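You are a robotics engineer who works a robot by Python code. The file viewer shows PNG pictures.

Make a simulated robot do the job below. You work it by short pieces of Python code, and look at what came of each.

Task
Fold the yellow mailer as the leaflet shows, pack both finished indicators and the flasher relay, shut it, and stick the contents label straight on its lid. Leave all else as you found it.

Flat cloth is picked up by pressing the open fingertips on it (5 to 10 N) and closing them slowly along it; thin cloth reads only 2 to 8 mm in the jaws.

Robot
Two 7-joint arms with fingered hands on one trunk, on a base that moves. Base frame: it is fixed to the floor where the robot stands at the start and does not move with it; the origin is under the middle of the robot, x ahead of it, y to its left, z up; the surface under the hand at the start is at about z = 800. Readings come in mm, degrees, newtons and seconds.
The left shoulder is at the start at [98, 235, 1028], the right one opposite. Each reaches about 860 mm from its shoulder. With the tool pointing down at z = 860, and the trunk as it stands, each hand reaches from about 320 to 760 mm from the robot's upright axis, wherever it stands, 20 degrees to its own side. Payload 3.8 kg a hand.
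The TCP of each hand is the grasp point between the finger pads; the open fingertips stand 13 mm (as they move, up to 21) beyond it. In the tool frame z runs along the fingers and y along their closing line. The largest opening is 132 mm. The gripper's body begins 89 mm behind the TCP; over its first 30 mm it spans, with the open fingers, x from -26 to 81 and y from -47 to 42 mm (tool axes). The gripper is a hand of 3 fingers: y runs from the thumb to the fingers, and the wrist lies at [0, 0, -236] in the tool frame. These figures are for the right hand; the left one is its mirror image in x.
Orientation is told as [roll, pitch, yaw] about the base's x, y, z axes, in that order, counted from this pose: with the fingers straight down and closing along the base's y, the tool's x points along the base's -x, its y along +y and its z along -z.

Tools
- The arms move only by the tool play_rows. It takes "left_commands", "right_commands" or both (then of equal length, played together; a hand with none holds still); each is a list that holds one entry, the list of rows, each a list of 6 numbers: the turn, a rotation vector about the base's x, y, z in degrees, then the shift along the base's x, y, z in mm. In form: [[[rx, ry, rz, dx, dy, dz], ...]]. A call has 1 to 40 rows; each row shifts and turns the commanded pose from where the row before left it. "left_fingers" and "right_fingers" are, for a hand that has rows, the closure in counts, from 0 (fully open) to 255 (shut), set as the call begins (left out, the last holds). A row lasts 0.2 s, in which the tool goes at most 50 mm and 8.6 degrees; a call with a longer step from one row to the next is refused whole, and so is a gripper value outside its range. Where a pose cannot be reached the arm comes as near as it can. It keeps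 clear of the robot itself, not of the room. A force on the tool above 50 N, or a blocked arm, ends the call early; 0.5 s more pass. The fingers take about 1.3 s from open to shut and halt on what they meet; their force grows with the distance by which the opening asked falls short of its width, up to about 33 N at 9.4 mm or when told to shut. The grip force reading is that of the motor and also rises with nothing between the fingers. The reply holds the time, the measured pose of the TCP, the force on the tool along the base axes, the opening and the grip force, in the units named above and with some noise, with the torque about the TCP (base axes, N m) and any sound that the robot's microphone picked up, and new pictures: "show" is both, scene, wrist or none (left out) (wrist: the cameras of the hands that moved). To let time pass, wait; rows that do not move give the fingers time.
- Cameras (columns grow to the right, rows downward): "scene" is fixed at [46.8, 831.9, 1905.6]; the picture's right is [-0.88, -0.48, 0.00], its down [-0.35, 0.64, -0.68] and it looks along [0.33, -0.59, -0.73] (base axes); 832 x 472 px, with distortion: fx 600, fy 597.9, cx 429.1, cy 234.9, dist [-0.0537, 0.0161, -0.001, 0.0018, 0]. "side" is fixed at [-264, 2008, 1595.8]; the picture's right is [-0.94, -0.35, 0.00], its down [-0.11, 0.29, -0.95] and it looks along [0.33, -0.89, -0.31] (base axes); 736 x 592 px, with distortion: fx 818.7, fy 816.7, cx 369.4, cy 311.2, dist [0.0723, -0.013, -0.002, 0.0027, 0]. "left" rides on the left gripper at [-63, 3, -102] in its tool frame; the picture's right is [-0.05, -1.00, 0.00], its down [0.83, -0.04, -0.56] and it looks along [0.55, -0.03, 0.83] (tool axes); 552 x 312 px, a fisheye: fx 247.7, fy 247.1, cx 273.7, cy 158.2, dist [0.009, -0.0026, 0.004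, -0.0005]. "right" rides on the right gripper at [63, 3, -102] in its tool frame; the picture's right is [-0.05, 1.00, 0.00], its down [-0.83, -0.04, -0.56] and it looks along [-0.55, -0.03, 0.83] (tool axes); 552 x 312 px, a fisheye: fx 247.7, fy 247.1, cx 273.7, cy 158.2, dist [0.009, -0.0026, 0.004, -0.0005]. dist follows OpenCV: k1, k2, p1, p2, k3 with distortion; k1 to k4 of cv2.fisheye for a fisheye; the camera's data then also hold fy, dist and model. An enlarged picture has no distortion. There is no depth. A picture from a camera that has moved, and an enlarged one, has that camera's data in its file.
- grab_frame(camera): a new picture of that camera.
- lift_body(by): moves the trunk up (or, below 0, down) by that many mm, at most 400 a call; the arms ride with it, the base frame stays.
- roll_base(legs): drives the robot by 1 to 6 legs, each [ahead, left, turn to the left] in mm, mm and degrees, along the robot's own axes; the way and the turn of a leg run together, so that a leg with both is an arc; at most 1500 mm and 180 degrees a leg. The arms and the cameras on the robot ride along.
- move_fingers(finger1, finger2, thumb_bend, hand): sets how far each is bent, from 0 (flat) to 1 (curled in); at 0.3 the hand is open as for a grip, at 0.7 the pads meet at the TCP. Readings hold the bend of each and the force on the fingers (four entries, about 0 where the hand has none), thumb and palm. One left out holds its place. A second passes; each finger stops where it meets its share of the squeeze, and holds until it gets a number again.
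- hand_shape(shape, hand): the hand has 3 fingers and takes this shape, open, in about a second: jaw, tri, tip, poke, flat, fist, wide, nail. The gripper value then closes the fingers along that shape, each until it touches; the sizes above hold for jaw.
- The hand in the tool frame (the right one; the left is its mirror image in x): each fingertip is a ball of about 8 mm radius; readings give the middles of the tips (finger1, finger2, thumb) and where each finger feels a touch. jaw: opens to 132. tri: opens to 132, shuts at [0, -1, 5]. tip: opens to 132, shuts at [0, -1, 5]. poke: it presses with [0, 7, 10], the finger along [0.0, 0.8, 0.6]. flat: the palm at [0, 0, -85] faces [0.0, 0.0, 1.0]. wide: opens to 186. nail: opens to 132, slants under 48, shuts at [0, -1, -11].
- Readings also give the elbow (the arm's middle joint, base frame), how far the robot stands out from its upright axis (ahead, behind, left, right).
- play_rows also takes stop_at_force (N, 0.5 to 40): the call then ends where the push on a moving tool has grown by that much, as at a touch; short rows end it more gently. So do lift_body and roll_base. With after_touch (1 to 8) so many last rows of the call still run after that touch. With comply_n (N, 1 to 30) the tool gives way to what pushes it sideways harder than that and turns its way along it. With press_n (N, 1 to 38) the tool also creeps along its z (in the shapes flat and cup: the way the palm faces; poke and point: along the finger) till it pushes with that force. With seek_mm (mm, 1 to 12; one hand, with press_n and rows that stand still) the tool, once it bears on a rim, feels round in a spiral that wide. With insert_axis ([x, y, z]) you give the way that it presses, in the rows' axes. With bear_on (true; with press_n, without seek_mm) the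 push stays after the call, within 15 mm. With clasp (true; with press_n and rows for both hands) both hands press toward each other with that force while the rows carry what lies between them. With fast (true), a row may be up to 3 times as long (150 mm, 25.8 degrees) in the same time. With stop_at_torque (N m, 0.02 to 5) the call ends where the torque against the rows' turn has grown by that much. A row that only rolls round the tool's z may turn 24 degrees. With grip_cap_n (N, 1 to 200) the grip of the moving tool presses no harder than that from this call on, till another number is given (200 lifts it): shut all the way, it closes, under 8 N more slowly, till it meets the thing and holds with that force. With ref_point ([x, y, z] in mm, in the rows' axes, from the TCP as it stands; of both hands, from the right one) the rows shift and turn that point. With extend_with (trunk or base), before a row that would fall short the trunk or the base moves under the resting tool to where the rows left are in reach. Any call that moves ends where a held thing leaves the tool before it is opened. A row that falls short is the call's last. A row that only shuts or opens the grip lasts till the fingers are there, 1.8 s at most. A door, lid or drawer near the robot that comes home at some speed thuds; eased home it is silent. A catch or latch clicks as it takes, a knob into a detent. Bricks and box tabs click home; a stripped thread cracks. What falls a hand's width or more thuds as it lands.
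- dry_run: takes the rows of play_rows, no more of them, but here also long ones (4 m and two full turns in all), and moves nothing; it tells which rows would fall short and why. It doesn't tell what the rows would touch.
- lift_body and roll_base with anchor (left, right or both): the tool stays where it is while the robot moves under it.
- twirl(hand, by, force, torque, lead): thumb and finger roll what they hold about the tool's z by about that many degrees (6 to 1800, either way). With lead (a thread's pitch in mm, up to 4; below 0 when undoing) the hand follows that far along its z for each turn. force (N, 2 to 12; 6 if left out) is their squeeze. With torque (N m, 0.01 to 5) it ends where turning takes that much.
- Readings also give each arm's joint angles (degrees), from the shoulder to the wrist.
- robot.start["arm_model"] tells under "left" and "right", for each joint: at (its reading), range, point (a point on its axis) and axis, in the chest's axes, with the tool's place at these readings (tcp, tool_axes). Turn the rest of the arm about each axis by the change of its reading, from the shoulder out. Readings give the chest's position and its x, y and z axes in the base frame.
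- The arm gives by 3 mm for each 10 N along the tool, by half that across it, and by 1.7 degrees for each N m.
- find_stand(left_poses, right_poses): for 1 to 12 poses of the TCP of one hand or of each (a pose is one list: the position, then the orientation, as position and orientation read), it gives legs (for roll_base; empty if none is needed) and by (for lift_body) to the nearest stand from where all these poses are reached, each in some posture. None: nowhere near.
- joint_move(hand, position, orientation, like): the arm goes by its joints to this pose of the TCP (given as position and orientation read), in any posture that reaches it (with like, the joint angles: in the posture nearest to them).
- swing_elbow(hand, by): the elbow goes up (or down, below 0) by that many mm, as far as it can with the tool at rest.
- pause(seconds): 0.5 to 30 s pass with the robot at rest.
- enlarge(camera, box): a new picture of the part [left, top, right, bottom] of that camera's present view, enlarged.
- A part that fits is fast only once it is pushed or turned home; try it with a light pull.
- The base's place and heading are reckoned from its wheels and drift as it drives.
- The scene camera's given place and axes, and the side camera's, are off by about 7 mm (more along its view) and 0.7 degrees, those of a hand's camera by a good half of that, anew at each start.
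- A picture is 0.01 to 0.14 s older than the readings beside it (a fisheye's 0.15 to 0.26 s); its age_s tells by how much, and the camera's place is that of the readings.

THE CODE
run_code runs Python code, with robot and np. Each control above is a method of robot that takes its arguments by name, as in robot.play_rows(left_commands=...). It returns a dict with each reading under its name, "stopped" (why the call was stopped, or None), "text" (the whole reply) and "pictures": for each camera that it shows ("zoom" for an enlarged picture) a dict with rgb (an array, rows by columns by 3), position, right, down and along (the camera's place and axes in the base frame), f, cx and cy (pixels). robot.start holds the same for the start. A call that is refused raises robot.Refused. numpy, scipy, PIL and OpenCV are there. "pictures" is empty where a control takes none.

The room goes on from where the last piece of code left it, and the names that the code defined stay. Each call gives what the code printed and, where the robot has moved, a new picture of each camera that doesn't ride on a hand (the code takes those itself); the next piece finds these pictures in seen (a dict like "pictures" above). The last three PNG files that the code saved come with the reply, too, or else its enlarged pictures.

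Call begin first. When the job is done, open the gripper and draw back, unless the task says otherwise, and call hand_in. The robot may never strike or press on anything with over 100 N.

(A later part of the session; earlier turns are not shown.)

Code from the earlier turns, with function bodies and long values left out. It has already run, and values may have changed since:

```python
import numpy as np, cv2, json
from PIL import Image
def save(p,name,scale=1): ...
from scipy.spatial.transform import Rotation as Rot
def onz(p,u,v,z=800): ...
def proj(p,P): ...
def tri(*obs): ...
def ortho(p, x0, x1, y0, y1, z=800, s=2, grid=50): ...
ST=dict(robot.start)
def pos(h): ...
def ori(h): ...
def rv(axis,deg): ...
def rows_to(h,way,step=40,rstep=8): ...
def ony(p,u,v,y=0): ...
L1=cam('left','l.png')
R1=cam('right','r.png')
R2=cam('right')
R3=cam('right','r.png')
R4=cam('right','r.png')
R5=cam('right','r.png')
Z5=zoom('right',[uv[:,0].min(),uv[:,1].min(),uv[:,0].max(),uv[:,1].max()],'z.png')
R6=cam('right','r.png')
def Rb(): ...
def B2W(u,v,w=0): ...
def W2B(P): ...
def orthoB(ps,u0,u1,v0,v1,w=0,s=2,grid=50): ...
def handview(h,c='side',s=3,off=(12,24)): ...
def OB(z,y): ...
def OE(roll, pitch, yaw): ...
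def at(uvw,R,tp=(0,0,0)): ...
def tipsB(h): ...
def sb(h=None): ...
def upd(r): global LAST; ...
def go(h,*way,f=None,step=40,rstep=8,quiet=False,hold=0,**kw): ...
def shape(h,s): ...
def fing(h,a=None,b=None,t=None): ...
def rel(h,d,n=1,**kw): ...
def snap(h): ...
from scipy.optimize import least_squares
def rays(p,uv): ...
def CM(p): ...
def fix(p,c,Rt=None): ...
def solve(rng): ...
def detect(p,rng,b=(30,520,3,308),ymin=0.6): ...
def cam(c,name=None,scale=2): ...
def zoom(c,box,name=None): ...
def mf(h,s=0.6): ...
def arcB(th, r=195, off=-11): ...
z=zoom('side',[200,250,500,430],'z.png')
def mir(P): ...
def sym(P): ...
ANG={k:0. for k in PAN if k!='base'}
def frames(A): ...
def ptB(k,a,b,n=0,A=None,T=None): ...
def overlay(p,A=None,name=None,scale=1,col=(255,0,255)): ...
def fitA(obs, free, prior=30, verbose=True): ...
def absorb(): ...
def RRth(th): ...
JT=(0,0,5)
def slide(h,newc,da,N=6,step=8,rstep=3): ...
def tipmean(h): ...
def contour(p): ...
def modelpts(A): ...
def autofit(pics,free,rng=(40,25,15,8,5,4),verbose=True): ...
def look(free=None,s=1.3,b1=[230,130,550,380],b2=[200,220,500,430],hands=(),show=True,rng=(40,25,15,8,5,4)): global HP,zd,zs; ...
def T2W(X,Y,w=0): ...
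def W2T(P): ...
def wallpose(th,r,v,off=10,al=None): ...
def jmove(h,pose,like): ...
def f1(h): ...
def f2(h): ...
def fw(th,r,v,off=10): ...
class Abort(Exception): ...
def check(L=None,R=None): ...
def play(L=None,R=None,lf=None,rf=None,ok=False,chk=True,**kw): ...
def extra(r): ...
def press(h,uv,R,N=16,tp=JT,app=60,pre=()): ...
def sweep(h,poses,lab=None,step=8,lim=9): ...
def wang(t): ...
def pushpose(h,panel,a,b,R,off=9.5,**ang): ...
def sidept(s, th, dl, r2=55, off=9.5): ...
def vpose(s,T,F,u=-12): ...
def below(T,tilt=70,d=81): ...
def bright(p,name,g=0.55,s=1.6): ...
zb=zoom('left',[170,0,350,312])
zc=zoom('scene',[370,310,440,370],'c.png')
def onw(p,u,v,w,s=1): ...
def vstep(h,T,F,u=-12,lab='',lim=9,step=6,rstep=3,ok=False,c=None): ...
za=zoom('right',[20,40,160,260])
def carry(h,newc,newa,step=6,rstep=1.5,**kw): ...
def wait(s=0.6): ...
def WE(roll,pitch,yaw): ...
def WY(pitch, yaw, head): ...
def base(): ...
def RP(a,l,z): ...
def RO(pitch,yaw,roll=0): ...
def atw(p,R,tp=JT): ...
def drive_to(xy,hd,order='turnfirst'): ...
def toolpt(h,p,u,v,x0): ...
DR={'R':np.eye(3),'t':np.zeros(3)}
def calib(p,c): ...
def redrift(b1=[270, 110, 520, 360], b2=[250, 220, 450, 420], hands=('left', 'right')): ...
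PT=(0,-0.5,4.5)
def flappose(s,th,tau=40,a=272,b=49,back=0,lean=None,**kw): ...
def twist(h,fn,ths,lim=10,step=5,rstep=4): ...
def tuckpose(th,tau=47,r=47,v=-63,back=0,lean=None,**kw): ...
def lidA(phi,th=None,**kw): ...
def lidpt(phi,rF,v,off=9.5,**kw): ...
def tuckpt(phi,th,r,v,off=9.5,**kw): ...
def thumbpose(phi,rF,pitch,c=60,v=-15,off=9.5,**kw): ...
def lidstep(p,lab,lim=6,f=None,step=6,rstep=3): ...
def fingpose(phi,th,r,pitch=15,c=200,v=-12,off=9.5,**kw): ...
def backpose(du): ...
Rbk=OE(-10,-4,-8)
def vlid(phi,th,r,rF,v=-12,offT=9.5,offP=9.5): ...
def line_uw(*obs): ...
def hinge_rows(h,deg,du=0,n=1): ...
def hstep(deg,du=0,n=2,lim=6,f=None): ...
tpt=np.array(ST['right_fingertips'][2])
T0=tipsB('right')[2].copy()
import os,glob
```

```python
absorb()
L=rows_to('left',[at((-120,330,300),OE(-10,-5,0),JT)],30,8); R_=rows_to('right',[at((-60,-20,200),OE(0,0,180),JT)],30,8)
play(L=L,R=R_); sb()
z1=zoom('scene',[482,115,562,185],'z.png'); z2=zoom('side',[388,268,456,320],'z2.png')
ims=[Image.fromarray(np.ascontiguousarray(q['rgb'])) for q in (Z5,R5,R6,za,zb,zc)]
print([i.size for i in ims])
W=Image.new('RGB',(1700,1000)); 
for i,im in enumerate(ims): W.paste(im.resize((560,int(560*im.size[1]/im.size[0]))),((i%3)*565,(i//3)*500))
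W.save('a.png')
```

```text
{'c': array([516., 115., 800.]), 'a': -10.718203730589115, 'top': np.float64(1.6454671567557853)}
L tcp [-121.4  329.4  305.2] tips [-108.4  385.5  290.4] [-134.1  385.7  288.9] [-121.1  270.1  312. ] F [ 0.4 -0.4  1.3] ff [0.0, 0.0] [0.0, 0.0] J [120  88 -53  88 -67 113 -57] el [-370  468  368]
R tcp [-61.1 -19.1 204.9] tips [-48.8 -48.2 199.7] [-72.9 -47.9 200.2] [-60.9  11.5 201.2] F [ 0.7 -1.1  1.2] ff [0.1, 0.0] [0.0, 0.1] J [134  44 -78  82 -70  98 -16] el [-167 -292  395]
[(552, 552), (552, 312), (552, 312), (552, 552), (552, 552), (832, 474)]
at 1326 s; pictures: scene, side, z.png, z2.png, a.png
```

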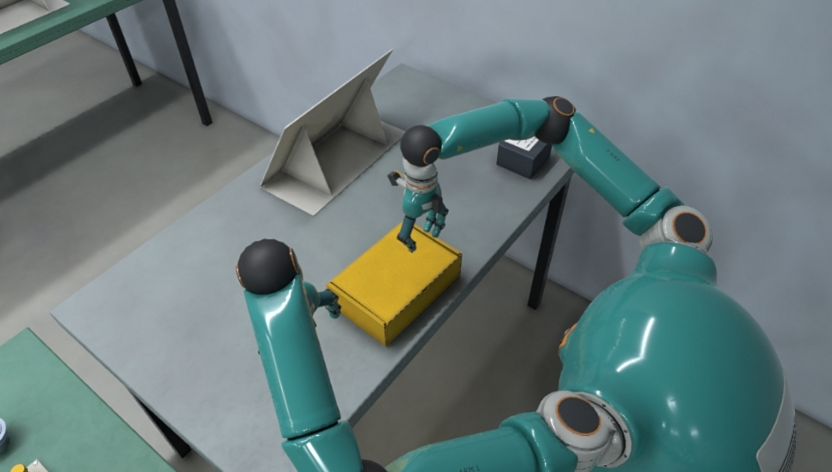

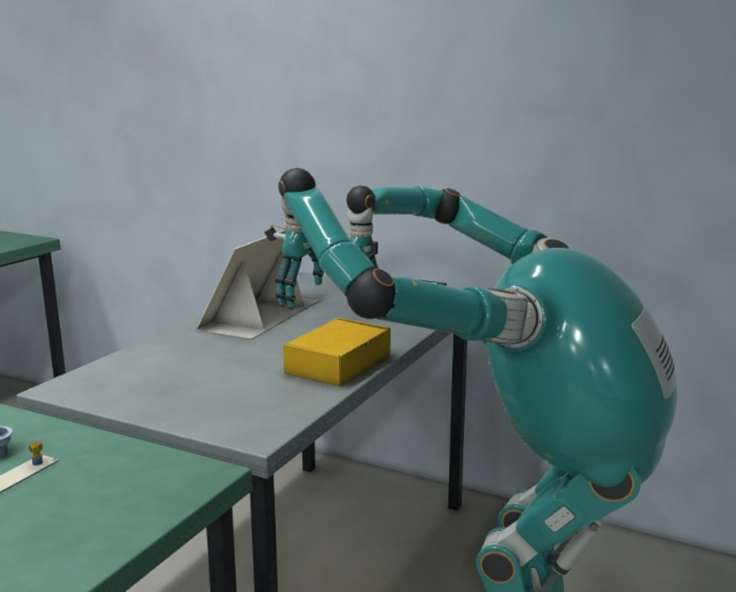

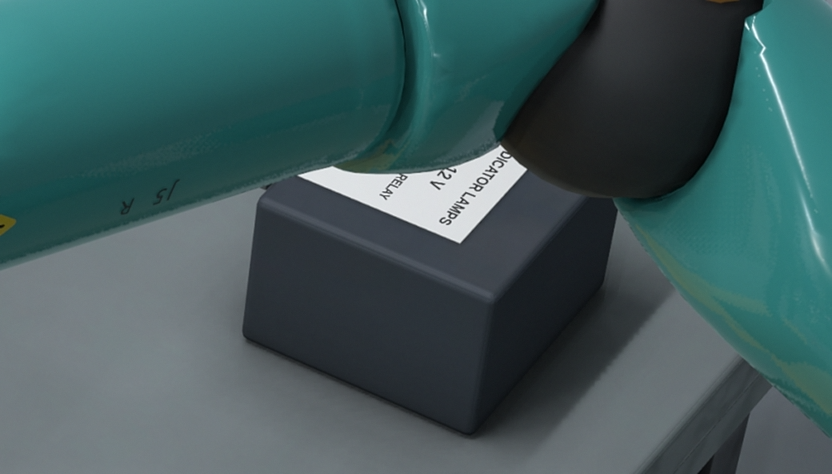

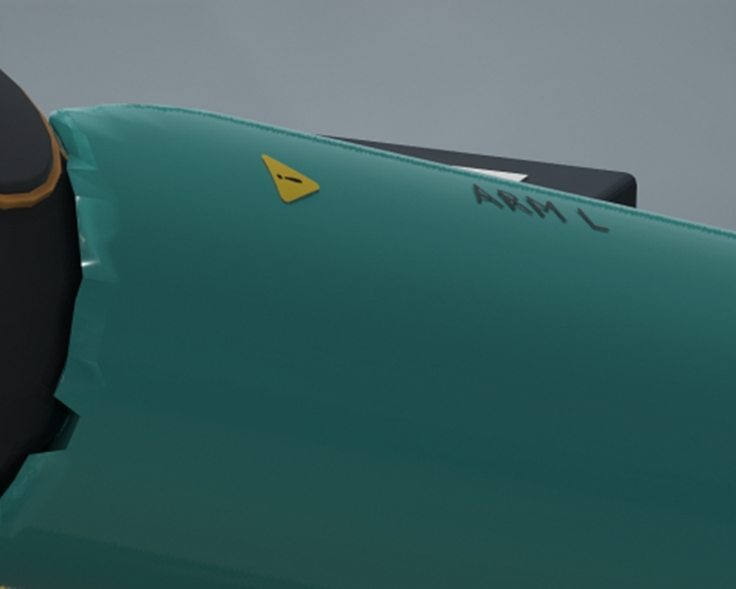

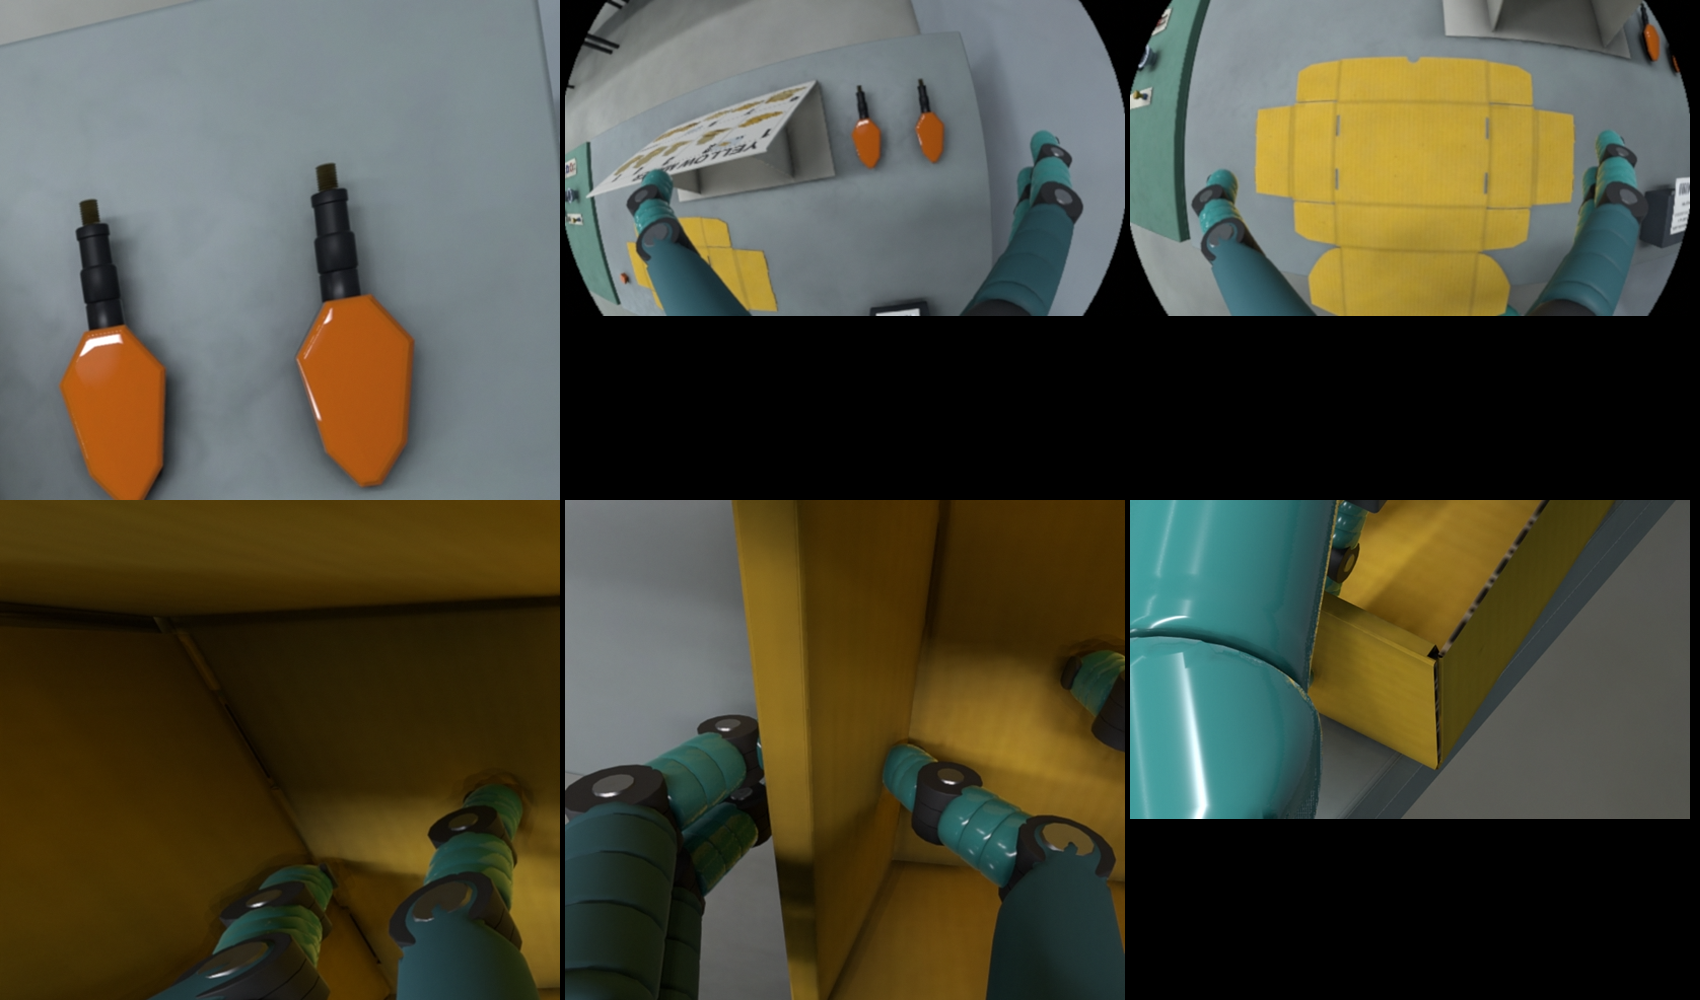

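```python
ims=[Image.fromarray(np.ascontiguousarray(q['rgb'])) for q in (z,R1,R2,R3,R4,L1)]
print([i.size for i in ims])
W=Image.new('RGB',(1700,1000)); 
for i,im in enumerate(ims): W.paste(im.resize((560,int(560*im.size[1]/im.size[0]))),((i%3)*565,(i//3)*560))
W.save('a.png')
print(sorted(os.listdir('pics'))[:90])
```

```text
[(736, 589), (552, 312), (552, 312), (552, 312), (552, 312), (552, 312)]
['000_left.json', '000_left.png', '000_right.json', '000_right.png', '000_scene.json', '000_scene.png', '000_side.json', '000_side.png', '001_scene.json', '001_scene.png', '001_side.json', '001_side.png', '002_left.json', '002_left.png', '003_right.json', '003_right.png', '004_zoom.json', '004_zoom.png', '005_zoom.json', '005_zoom.png', '006_zoom.json', '006_zoom.png', '011_scene.json', '011_scene.png', '011_side.json', '011_side.png', '012_zoom.json', '012_zoom.png', '013_zoom.json', '013_zoom.png', '015_left.json', '015_left.png', '016_right.json', '016_right.png', '017_scene.json', '017_scene.png', '017_side.json', '017_side.png', '018_scene.json', '018_scene.png', '022_scene.json', '022_scene.png', '022_side.json', '022_side.png', '023_right.json', '023_right.png', '025_right.json', '025_right.png', '026_scene.json', '026_scene.png', '026_side.json', '026_side.png', '031_scene.json', '031_scene.png', '031_side.json', '031_side.png', '033_right.json', '033_right.png', '034_scene.json', '034_scene.png', '034_side.json', '034_side.png', '035_zoom.json', '035_zoom.png', '036_zoom.json', '036_zoom.png', '037_zoom.json', '037_zoom.png', '038_zoom.json', '038_zoom.png', '039_zoom.json', '039_zoom.png', '040_zoom.json', '040_zoom.png', '041_zoom.json', '041_zoom.png', '042_zoom.json', '042_zoom.png', '043_zoom.json', '043_zoom.png', '044_zoom.json', '044_zoom.png', '045_zoom.json',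 '045_zoom.png', '046_zoom.json', '046_zoom.png', '047_zoom.json', '047_zoom.png', '049_right.json', '049_right.png']
at 1326 s; pictures: a.png
```

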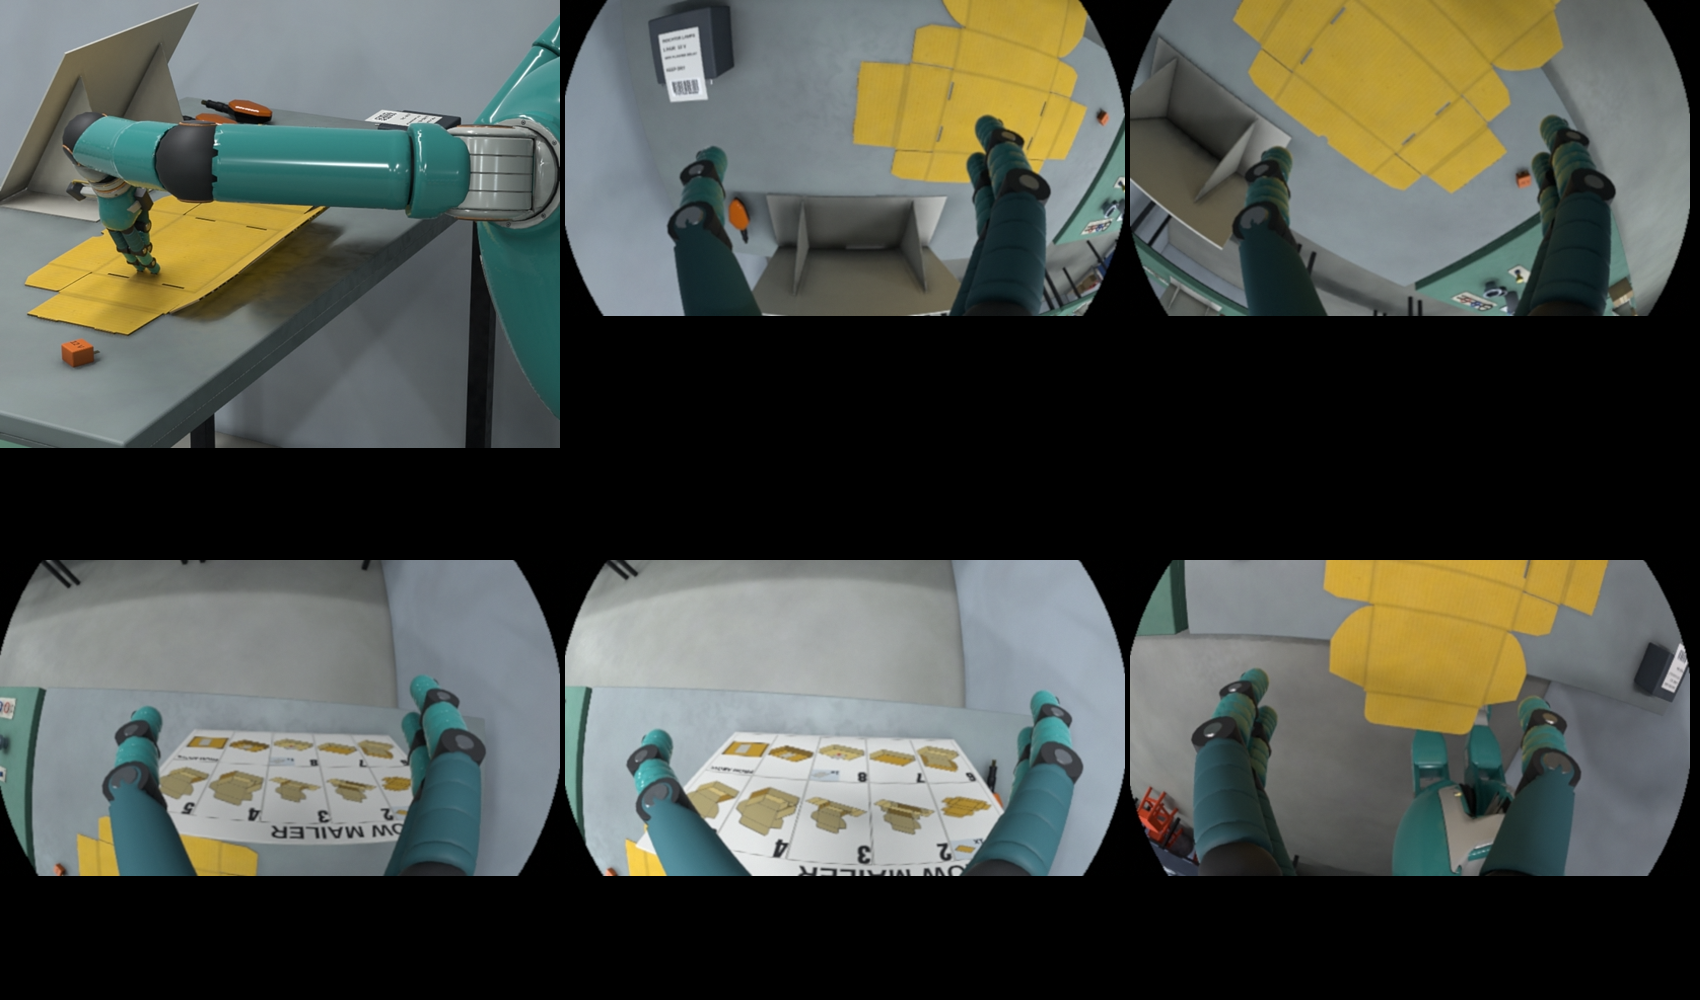

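```python
fs=[f'pics/{i:03d}_zoom.png' for i in range(35,48)]
W=Image.new('RGB',(5*380,3*380))
for i,f in enumerate(fs):
    im=Image.open(f).convert('RGB').rotate(180); W.paste(im.resize((376,int(376*im.size[1]/im.size[0]))),((i%5)*380,(i//5)*380))
W.save('a.png')
```

```text
at 1326 s; pictures: a.png
```

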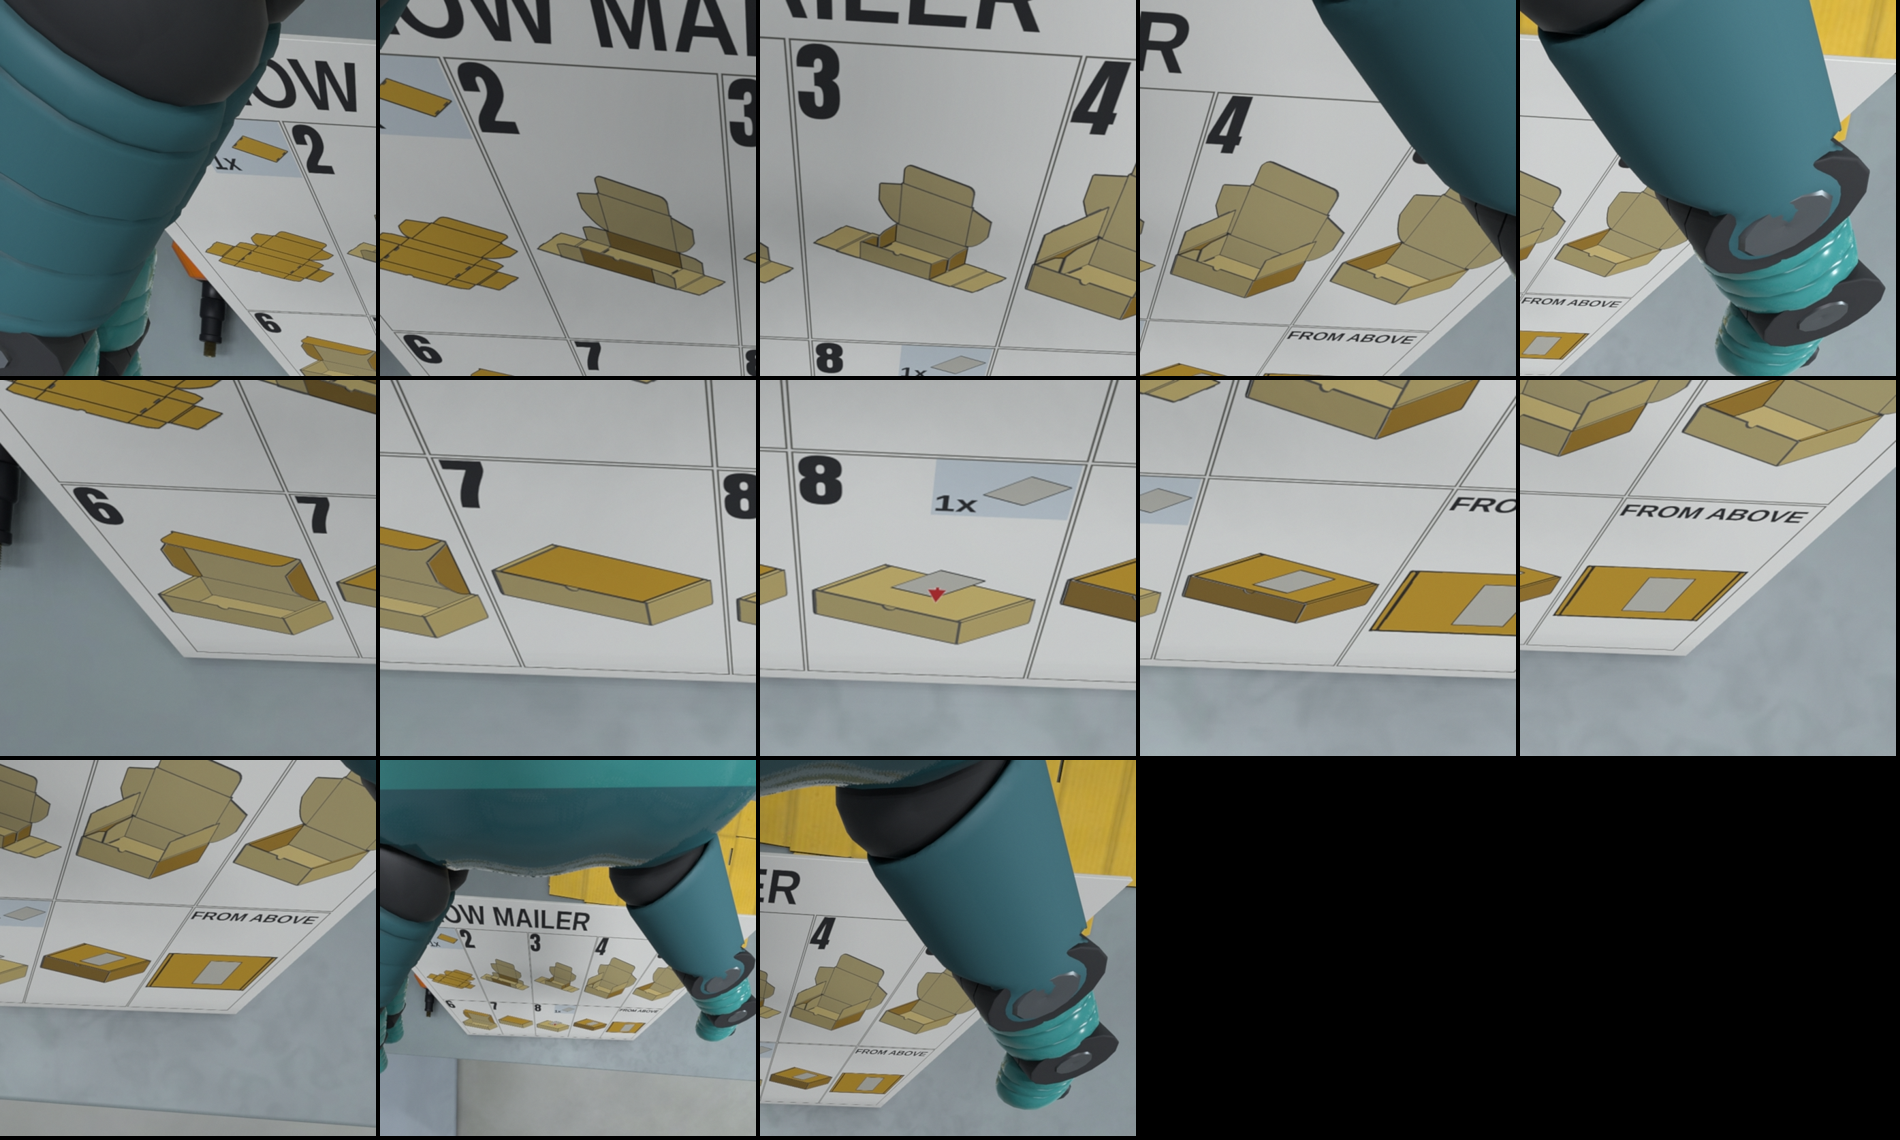

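```python
go('left',at((-200,420,150),OE(-10,0,20),JT),step=30)
go('right',at((-20,-300,200),OE(0,-10,180),JT),at((40,-470,170),OE(-8,-22,170),JT),step=30); wait(0.6)
pr1=cam('right','r.png'); z2=zoom('side',[388,268,456,320],'z2.png'); 
c_=proj(pr1,np.array([[490,-465,870.]]))[0]; print(c_)
zr1=zoom('right',[c_[0]-90,max(0,c_[1]-90),c_[0]+90,c_[1]+90],'z.png')
```

```text
L tcp [-198.8  420.6  154.7] tips [-207.2  477.3  138.8] [-231.5  469.   141.4] [-178.   365.   160.5] F [-0.5  0.  -0.7] ff [0.0, 0.1] [0.0, 0.1] J [ 96 112 -61 104 -62  91 -56] el [-493  507  364]
R tcp [  39.8 -470.1  175.4] tips [  48.2 -500.9  177.6] [  26.1 -497.6  168.5] [  46.3 -440.5  169.9] F [-0.3 -0.7  0.6] ff [0.0, 0.0] [0.0, 0.0] J [118  99 -80  94 -92  79 -54] el [-326 -551  358]
[368.2  69.8]
at 1332 s; pictures: scene, side, r.png, z2.png, z.png
```

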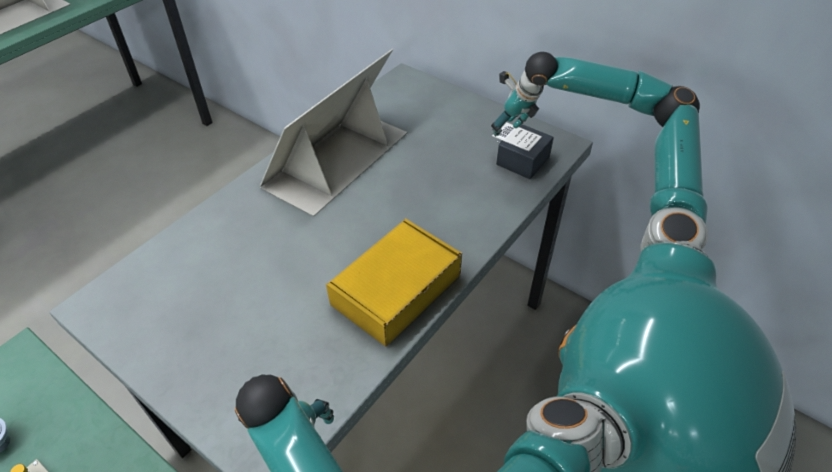

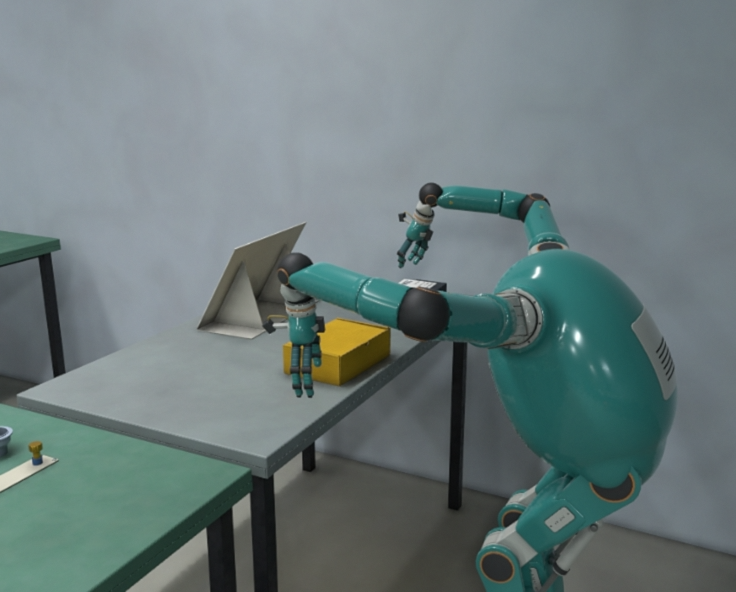

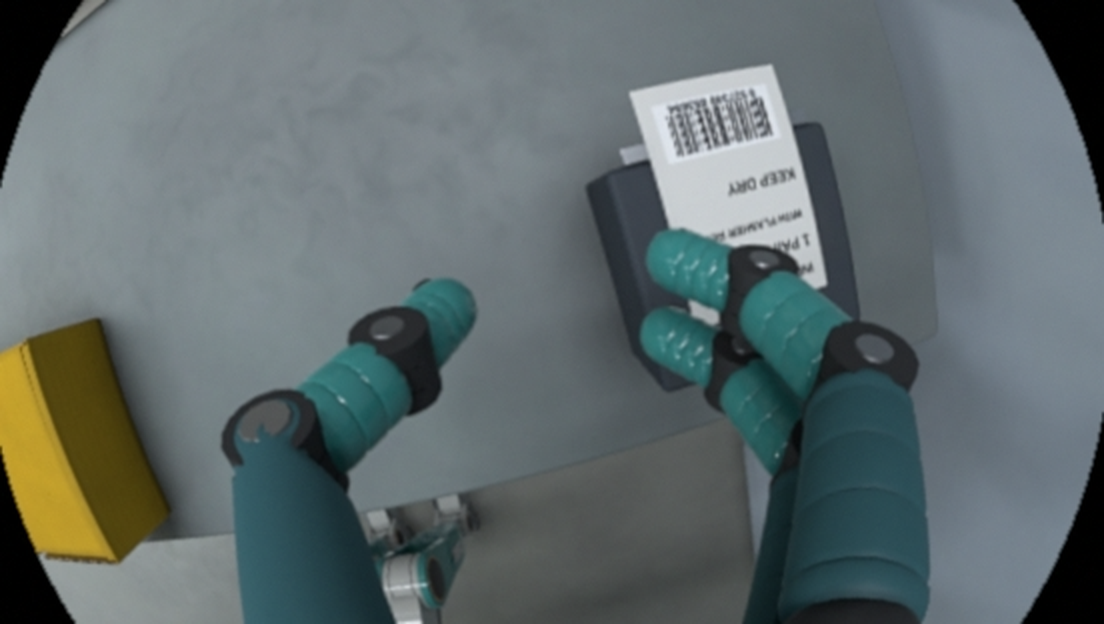

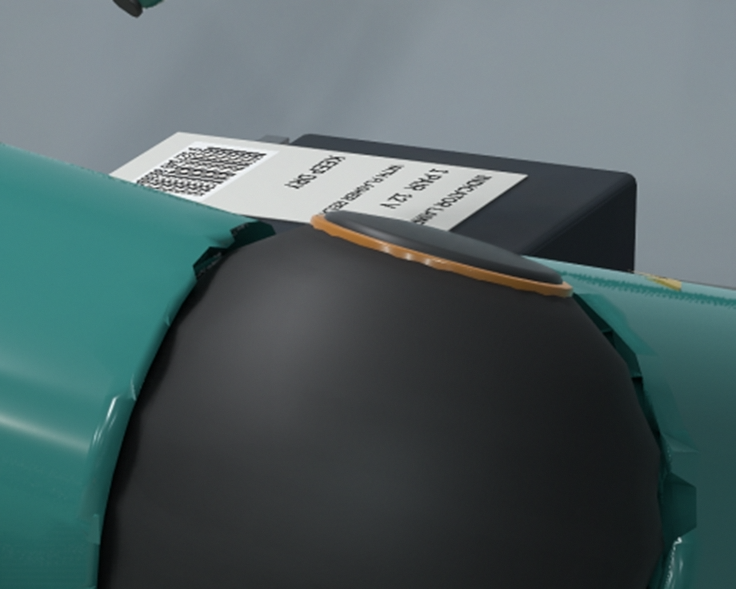

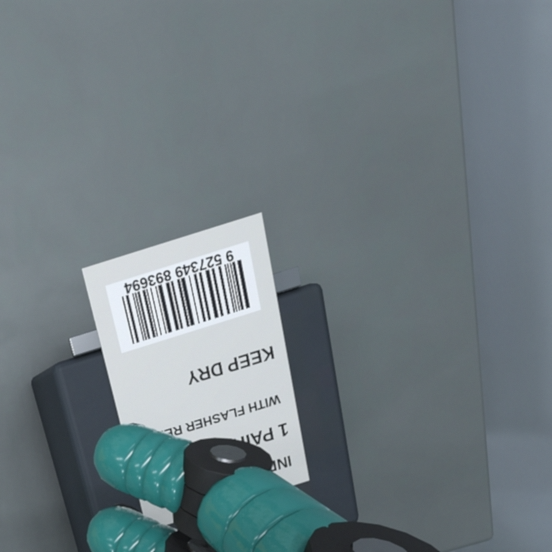

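```python
go('right',at((60,-380,130),OE(-25,-22,170),JT),step=25); wait(0.6)
pr2=cam('right'); c_=proj(pr2,np.array([[490,-465,860.]]))[0]; print(c_)
zr2=zoom('right',[c_[0]-70,max(0,c_[1]-70),c_[0]+70,c_[1]+70],'z.png')
z1=zoom('scene',[482,115,562,185],'z2.png'); save(pr2,'r.png',2)
```

```text
R tcp [  57.9 -376.6  134.2] tips [  66.3 -405.4  145.4] [  44.3 -405.   135.7] [  64.4 -349.9  120.2] F [-0.4 -0.9 -1. ] ff [0.0, 0.1] [0.0, 0.0] J [ 120   82  -86  101 -110   90  -34] el [-246 -493  350]
[410.8  83.1]
at 1334 s; pictures: scene, side, z.png, z2.png, r.png
```

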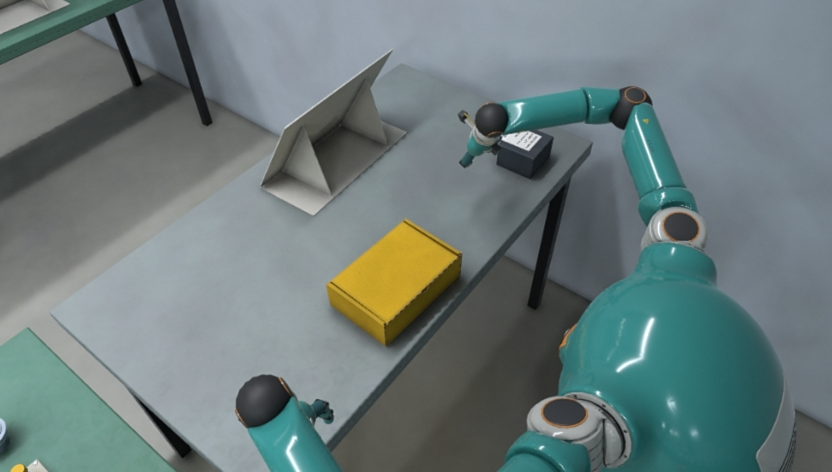

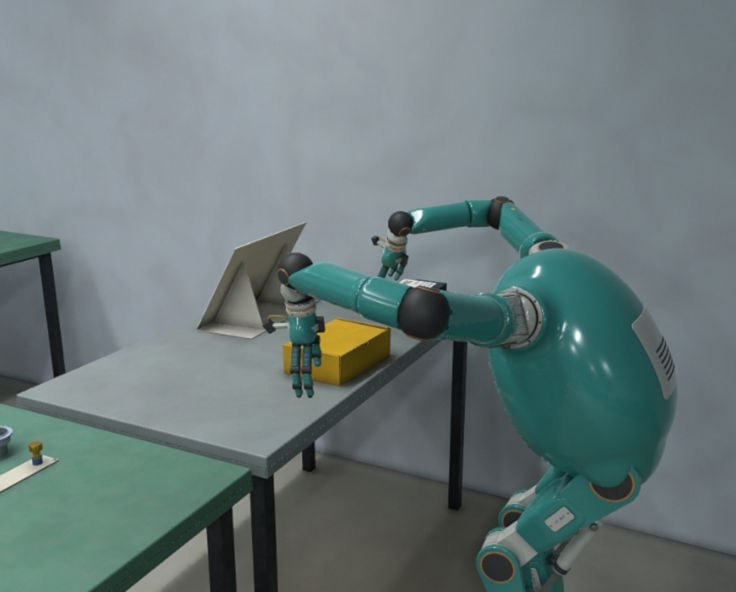

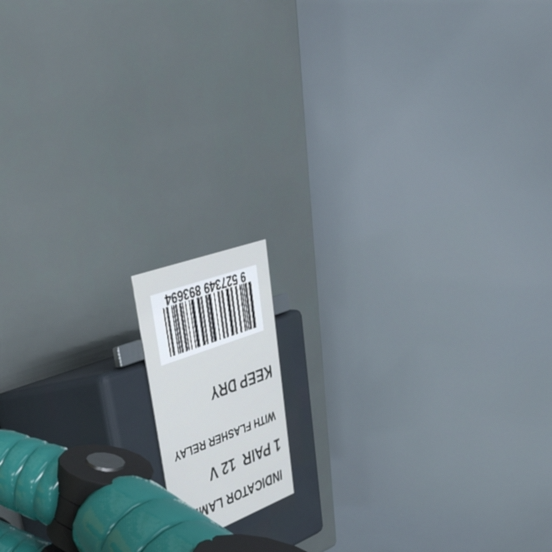

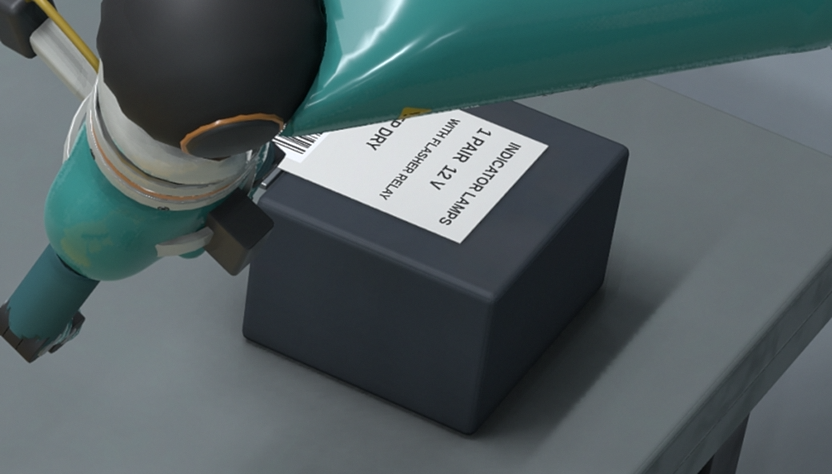

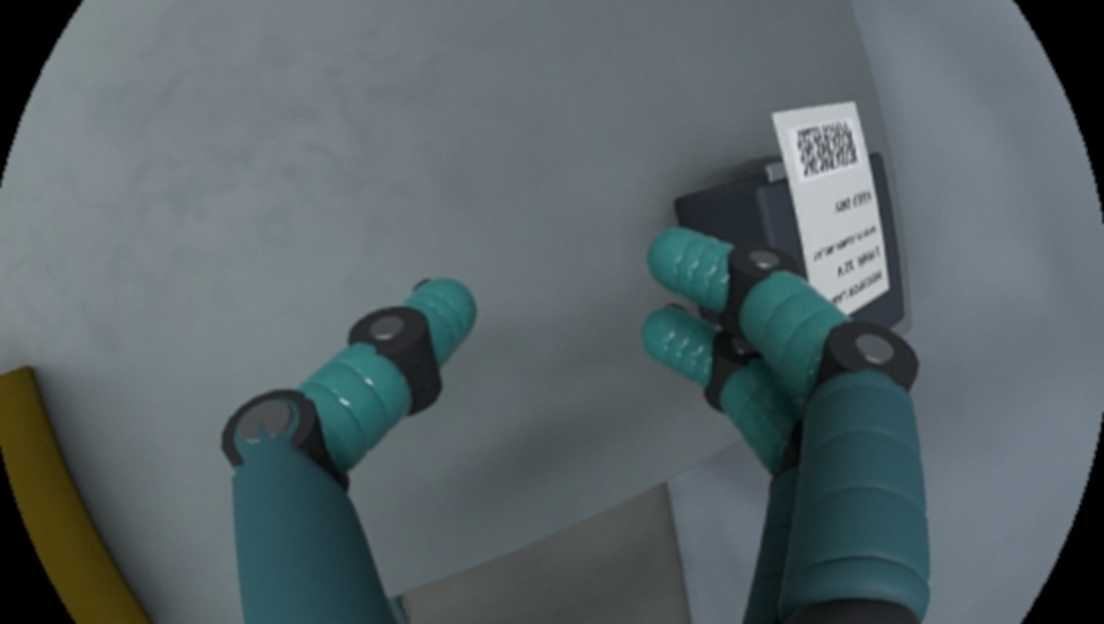

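```python
FL,e=tri((zr1,82,268),(zr2,131,276)); print('free left',FL.round(1),e)
FR,e=tri((zr1,262,212),(zr2,266,239)); print('free right',FR.round(1),e)
print('free right +side',tri((zr1,262,212),(zr2,266,239),(z2,179,132)))
BR,e=tri((zr1,309,481),(zr2,294,493)); print('back right',BR.round(1),e)
print('back right fixed',tri((z1,548,146),(z2,528,175)))
print('bar left',tri((zr1,69,337),(zr2,118,346)),tri((zr1,73,355),(zr2,123,366)))
print('disp right corner',tri((zr1,321,284),(zr2,300,310)))
zL=(FL[2]+FR[2]+BR[2])/3
for zz in (zL,):
    print('BL from scene',onz(z1,461,243,zz),'BR',onz(z1,548,146,zz))
print('width',np.linalg.norm(FL-FR),'length',np.linalg.norm(FR-BR),'heading',np.degrees(np.arctan2(*(FR-BR)[[1,0]])),np.degrees(np.arctan2(*(FL-FR)[[1,0]]))-90)
print('bottom corners',onz(z1,243,338,800),onz(z1,472,435,800),onz(z1,604,288,800))
Image.fromarray(ortho(zr1,380,560,-560,-380,z=zL,s=4,grid=25)).save('o.png')
print(base(),DR)
```

```text
free left [ 526.9 -423.4  872.7] [0.1, 0.1]
free right [ 519.1 -498.5  873.7] [0.0, 0.0]
free right +side (array([ 519.8, -497.5,  874.3]), [0.9, 0.6, 1.5])
back right [ 406.1 -486.5  873.8] [0.0, 0.0]
back right fixed (array([ 409.6, -491.3,  872.2]), [1.4, 1.4])
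bar left (array([ 504.2, -409. ,  872.4]), [0.1, 0.1]) (array([ 496.7, -407.6,  873.8]), [0.1, 0.1])
disp right corner (array([ 483.6, -515.9,  871.1]), [0.1, 0.1])
BL from scene [ 415.7 -414.7  873.4] BR [ 407.8 -490.1  873.4]
width 75.51208178376157 length 113.63977081340833 heading -6.102254567999123 -5.94976365917492
bottom corners [ 497.  -401.4  800. ] [ 391.  -391.6  800. ] [ 376.8 -505.2  800. ]
[-59.2, 175.1, -5.6] {'R': array([[ 1.,  0.,  0.],
       [-0.,  1.,  0.],
       [ 0.,  0.,  1.]]), 't': array([ 4.1, -1.6,  0. ])}
at 1334 s; pictures: o.png
```

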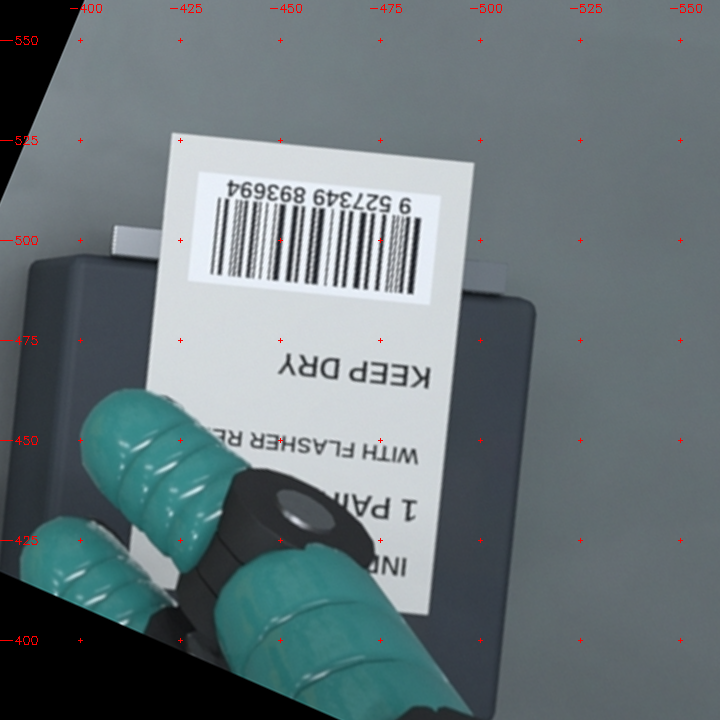

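```python
LB={'end':(FL+FR)/2,'hd':-6.0,'z':873.4}
def HR(head,dip=0,roll=0):
    # hand level, pointing along 'head' (world), fingers up
    z=np.array([np.cos(np.radians(head))*np.cos(np.radians(dip)),np.sin(np.radians(head))*np.cos(np.radians(dip)),-np.sin(np.radians(dip))])
    y=np.array([0,0,1.]); y-=z*(y@z); y/=np.linalg.norm(y); R=np.stack([np.cross(y,z),y,z],1)
    return rv(z,roll)@R
def virt(pose,stand):
    # the pose as it would lie if the robot stood at 'stand', mapped to where it stands now
    x,y,h=base(); Q=rv([0,0,1],h-stand[2]); return (np.array([x,y,0])+Q@(pose[0]-np.array([stand[0],stand[1],0])),Q@pose[1])
stand=(103,-108,-76)
e=rv([0,0,1],LB['hd'])[:,0]; G=LB['end']-e*13; G[2]=LB['z']
for dg in (10,20,30):
    Rk=HR(174+dg,3)
    way=[(RP(400,400,1000),RO(-10,-30,-30)),virt(atw(G+e*30+[0,0,130],HR(174+dg,20),PT),stand),virt(atw(G+e*35,Rk,PT),stand),virt(atw(G,Rk,PT),stand),virt(atw(G+[0,0,80],Rk,PT),stand)]
    try: check(L=rows_to('left',way,48,8.5)); print(dg,'ok')
    except Exception as ex: print(dg,ex)
print({k:v for k,v in robot.start['arm_model']['left'].items()} if isinstance(robot.start['arm_model']['left'],dict) else robot.start['arm_model']['left'])
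```

```text
10 left hand would fall short: row 15, 16, 17, 18, 19, 20, 21, 22, 23, 24, 25, 26, 27, 28 (row 15: joint 1, 7 at its end (1 is at the shoulder); short by 3.0 mm and 7.0 degrees; another posture of the arm reaches the last pose; with extend_with the robot looks for a place from which the rows are in reach)
left 
20 left hand would fall short: row 15, 16, 17, 18, 19, 20, 21, 22, 23, 24, 25, 26, 27 (row 15: joint 1, 7 at its end (1 is at the shoulder); short by 3.0 mm and 6.0 degrees; another posture of the arm reaches the last pose; with extend_with the robot looks for a place from which the rows are in reach)
left 
30 left hand would fall short: row 15, 16, 17, 18, 19, 20, 21, 22, 23, 24, 25, 26 (row 15: joint 1, 7 at its end (1 is at the shoulder); short by 2.0 mm and 3.0 degrees; another posture of the arm reaches the last pose; with extend_with the robot looks for a place from which the rows are in reach)
left 
{'at': [112.94, 68.79, -45.22, 106.77, -74.89, 115.16, -21.2], 'range': [[-66.0, 170.0], [-23.0, 147.0], [-147.0, 147.0], [2.0, 144.0], [-164.0, 164.0], [-115.0, 115.0], [-172.0, 172.0]], 'point': [[20.0, 173.9, 0.0], [38.8, 234.5, 27.1], [94.1, 300.0, 71.9], [230.2, 432.8, 196.9], [254.4, 365.9, 266.8], [267.1, 195.2, 374.7], [295.3, 195.1, 327.5]], 'axis': [[0.0, -0.9553, -0.2955], [-0.3898, -0.2721, 0.8798], [-0.572, -0.6771, -0.4629], [0.785, -0.2884, -0.5482], [-0.0625, 0.8436, -0.5333], [0.7996, 0.3621, 0.4791], [-0.514, 0.0002, 0.8578]], 'slides': [False, False, False, False, False, False, False], 'tcp': [388.6, 195.1, 172.0], 'tool_axes': [[-0.8578, -0.0005, -0.514], [-0.0003, 1.0, -0.0004], [0.514, -0.0002, -0.8578]]}
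at 1334 s; pictures: scene, side
```

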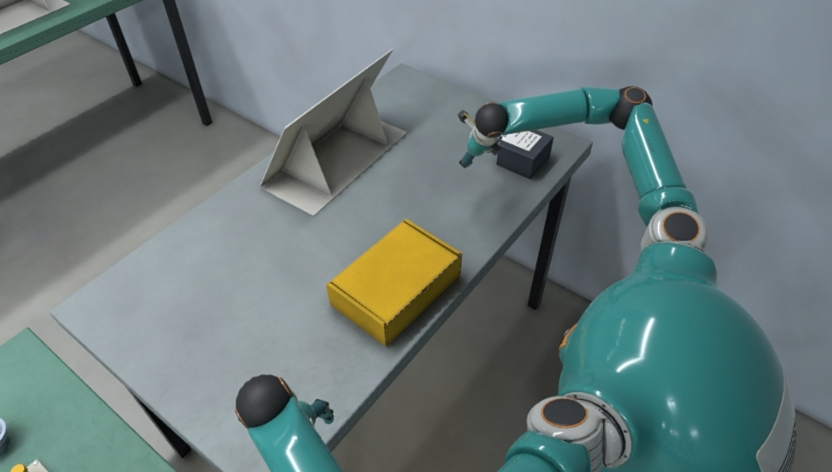

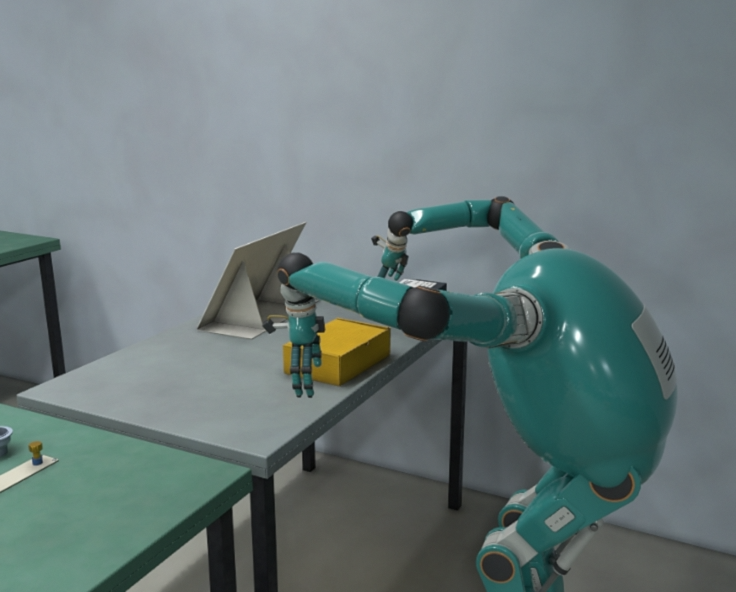

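```python
AM=robot.start['arm_model']
def FK(h,q):
    m=AM[h]; R=np.eye(3); t=np.zeros(3); pts=[]
    for i in range(7):
        p=np.array(m['point'][i]); pts.append(R@p+t); Q=rv(m['axis'][i],q[i]-m['at'][i]); t=t+R@(p-Q@p); R=R@Q
    C=np.array(ST['chest axes']).T; c=np.array(ST['chest position'])
    return c+C@(R@np.array(m['tcp'])+t),C@R@np.array(m['tool_axes']).T,[c+C@p for p in pts]
p_,R_,pts=FK('left',ST['left_joint angles']); print(p_-pos('left'),np.abs(R_-ori('left')).max())
def IK(h,pose,q0,w=0.02):
    lo,hi=np.array(AM[h]['range']).T; q0=np.clip(np.array(q0,float),lo+3.1,hi-3.1)
    def res(q):
        p,R,_=FK(h,q); return np.r_[p-pose[0],Rot.from_matrix(R@pose[1].T).as_rotvec()*300,w*(q-q0)]
    s=least_squares(res,q0,bounds=(lo+3,hi-3)); return s.x,np.linalg.norm(s.fun[:6]),FK(h,s.x)[2]
for dg in (10,20,30):
  for rl in (180,0):
    for q0 in ([90,70,-60,90,-20,90,0 if rl else -160],[90,70,-60,90,140,-90,0 if not rl else 160]):
        q,er,pts=IK('left',virt(atw(G,HR(174+dg,3,rl),PT),stand),q0); print(dg,rl,q.round(0),round(er,1),'elbow z',pts[3][2].round(0))
for dg in (20,30):
    Rk=HR(174+dg,3,180)
    way=[(RP(400,420,1000),RO(0,60,-20)),virt(atw(G+e*30+[0,0,130],HR(174+dg,30,180),PT),stand),virt(atw(G+e*35,Rk,PT),stand),virt(atw(G,Rk,PT),stand),virt(atw(G+[0,0,80],Rk,PT),stand)]
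    try: check(L=rows_to('left',way,48,8.5)); print(dg,'ok')
    except Exception as ex: print(dg,ex)
```

```text
[ 0.1  0.8 -0.3] 0.0015278238137722
10 180 [  44.   73.  -21.   72.  -21.   98. -101.] 0.0 elbow z 948.0
10 180 [ 43.  71. -18.  72. 158. -98.  80.] 0.0 elbow z 941.0
10 0 [  52.   24.   54.  123.  -53.  112. -169.] 263.7 elbow z 794.0
10 0 [  41.   66.   -8.   72.  151. -101.  -94.] 0.0 elbow z 916.0
20 180 [ 30.  67.  -0.  81. -28.  89. -93.] 0.0 elbow z 913.0
20 180 [ 30.  65.   2.  81. 150. -90.  89.] 0.0 elbow z 906.0
20 0 [  51.   25.   56.  128.  -60.  112. -169.] 250.2 elbow z 793.0
20 0 [ 31.  59.   8.  81. 143. -93. -86.] 0.0 elbow z 882.0
30 180 [ 22.  57.  15.  90. -38.  83. -84.] 0.0 elbow z 872.0
30 180 [ 22.  56.  16.  90. 140. -83.  97.] 0.0 elbow z 866.0
30 0 [  50.   25.   58.  133.  -67.  112. -169.] 235.7 elbow z 790.0
30 0 [ 24.  52.  20.  90. 136. -86. -79.] 0.0 elbow z 850.0
20 ok
30 ok
at 1334 s; pictures: scene, side
```

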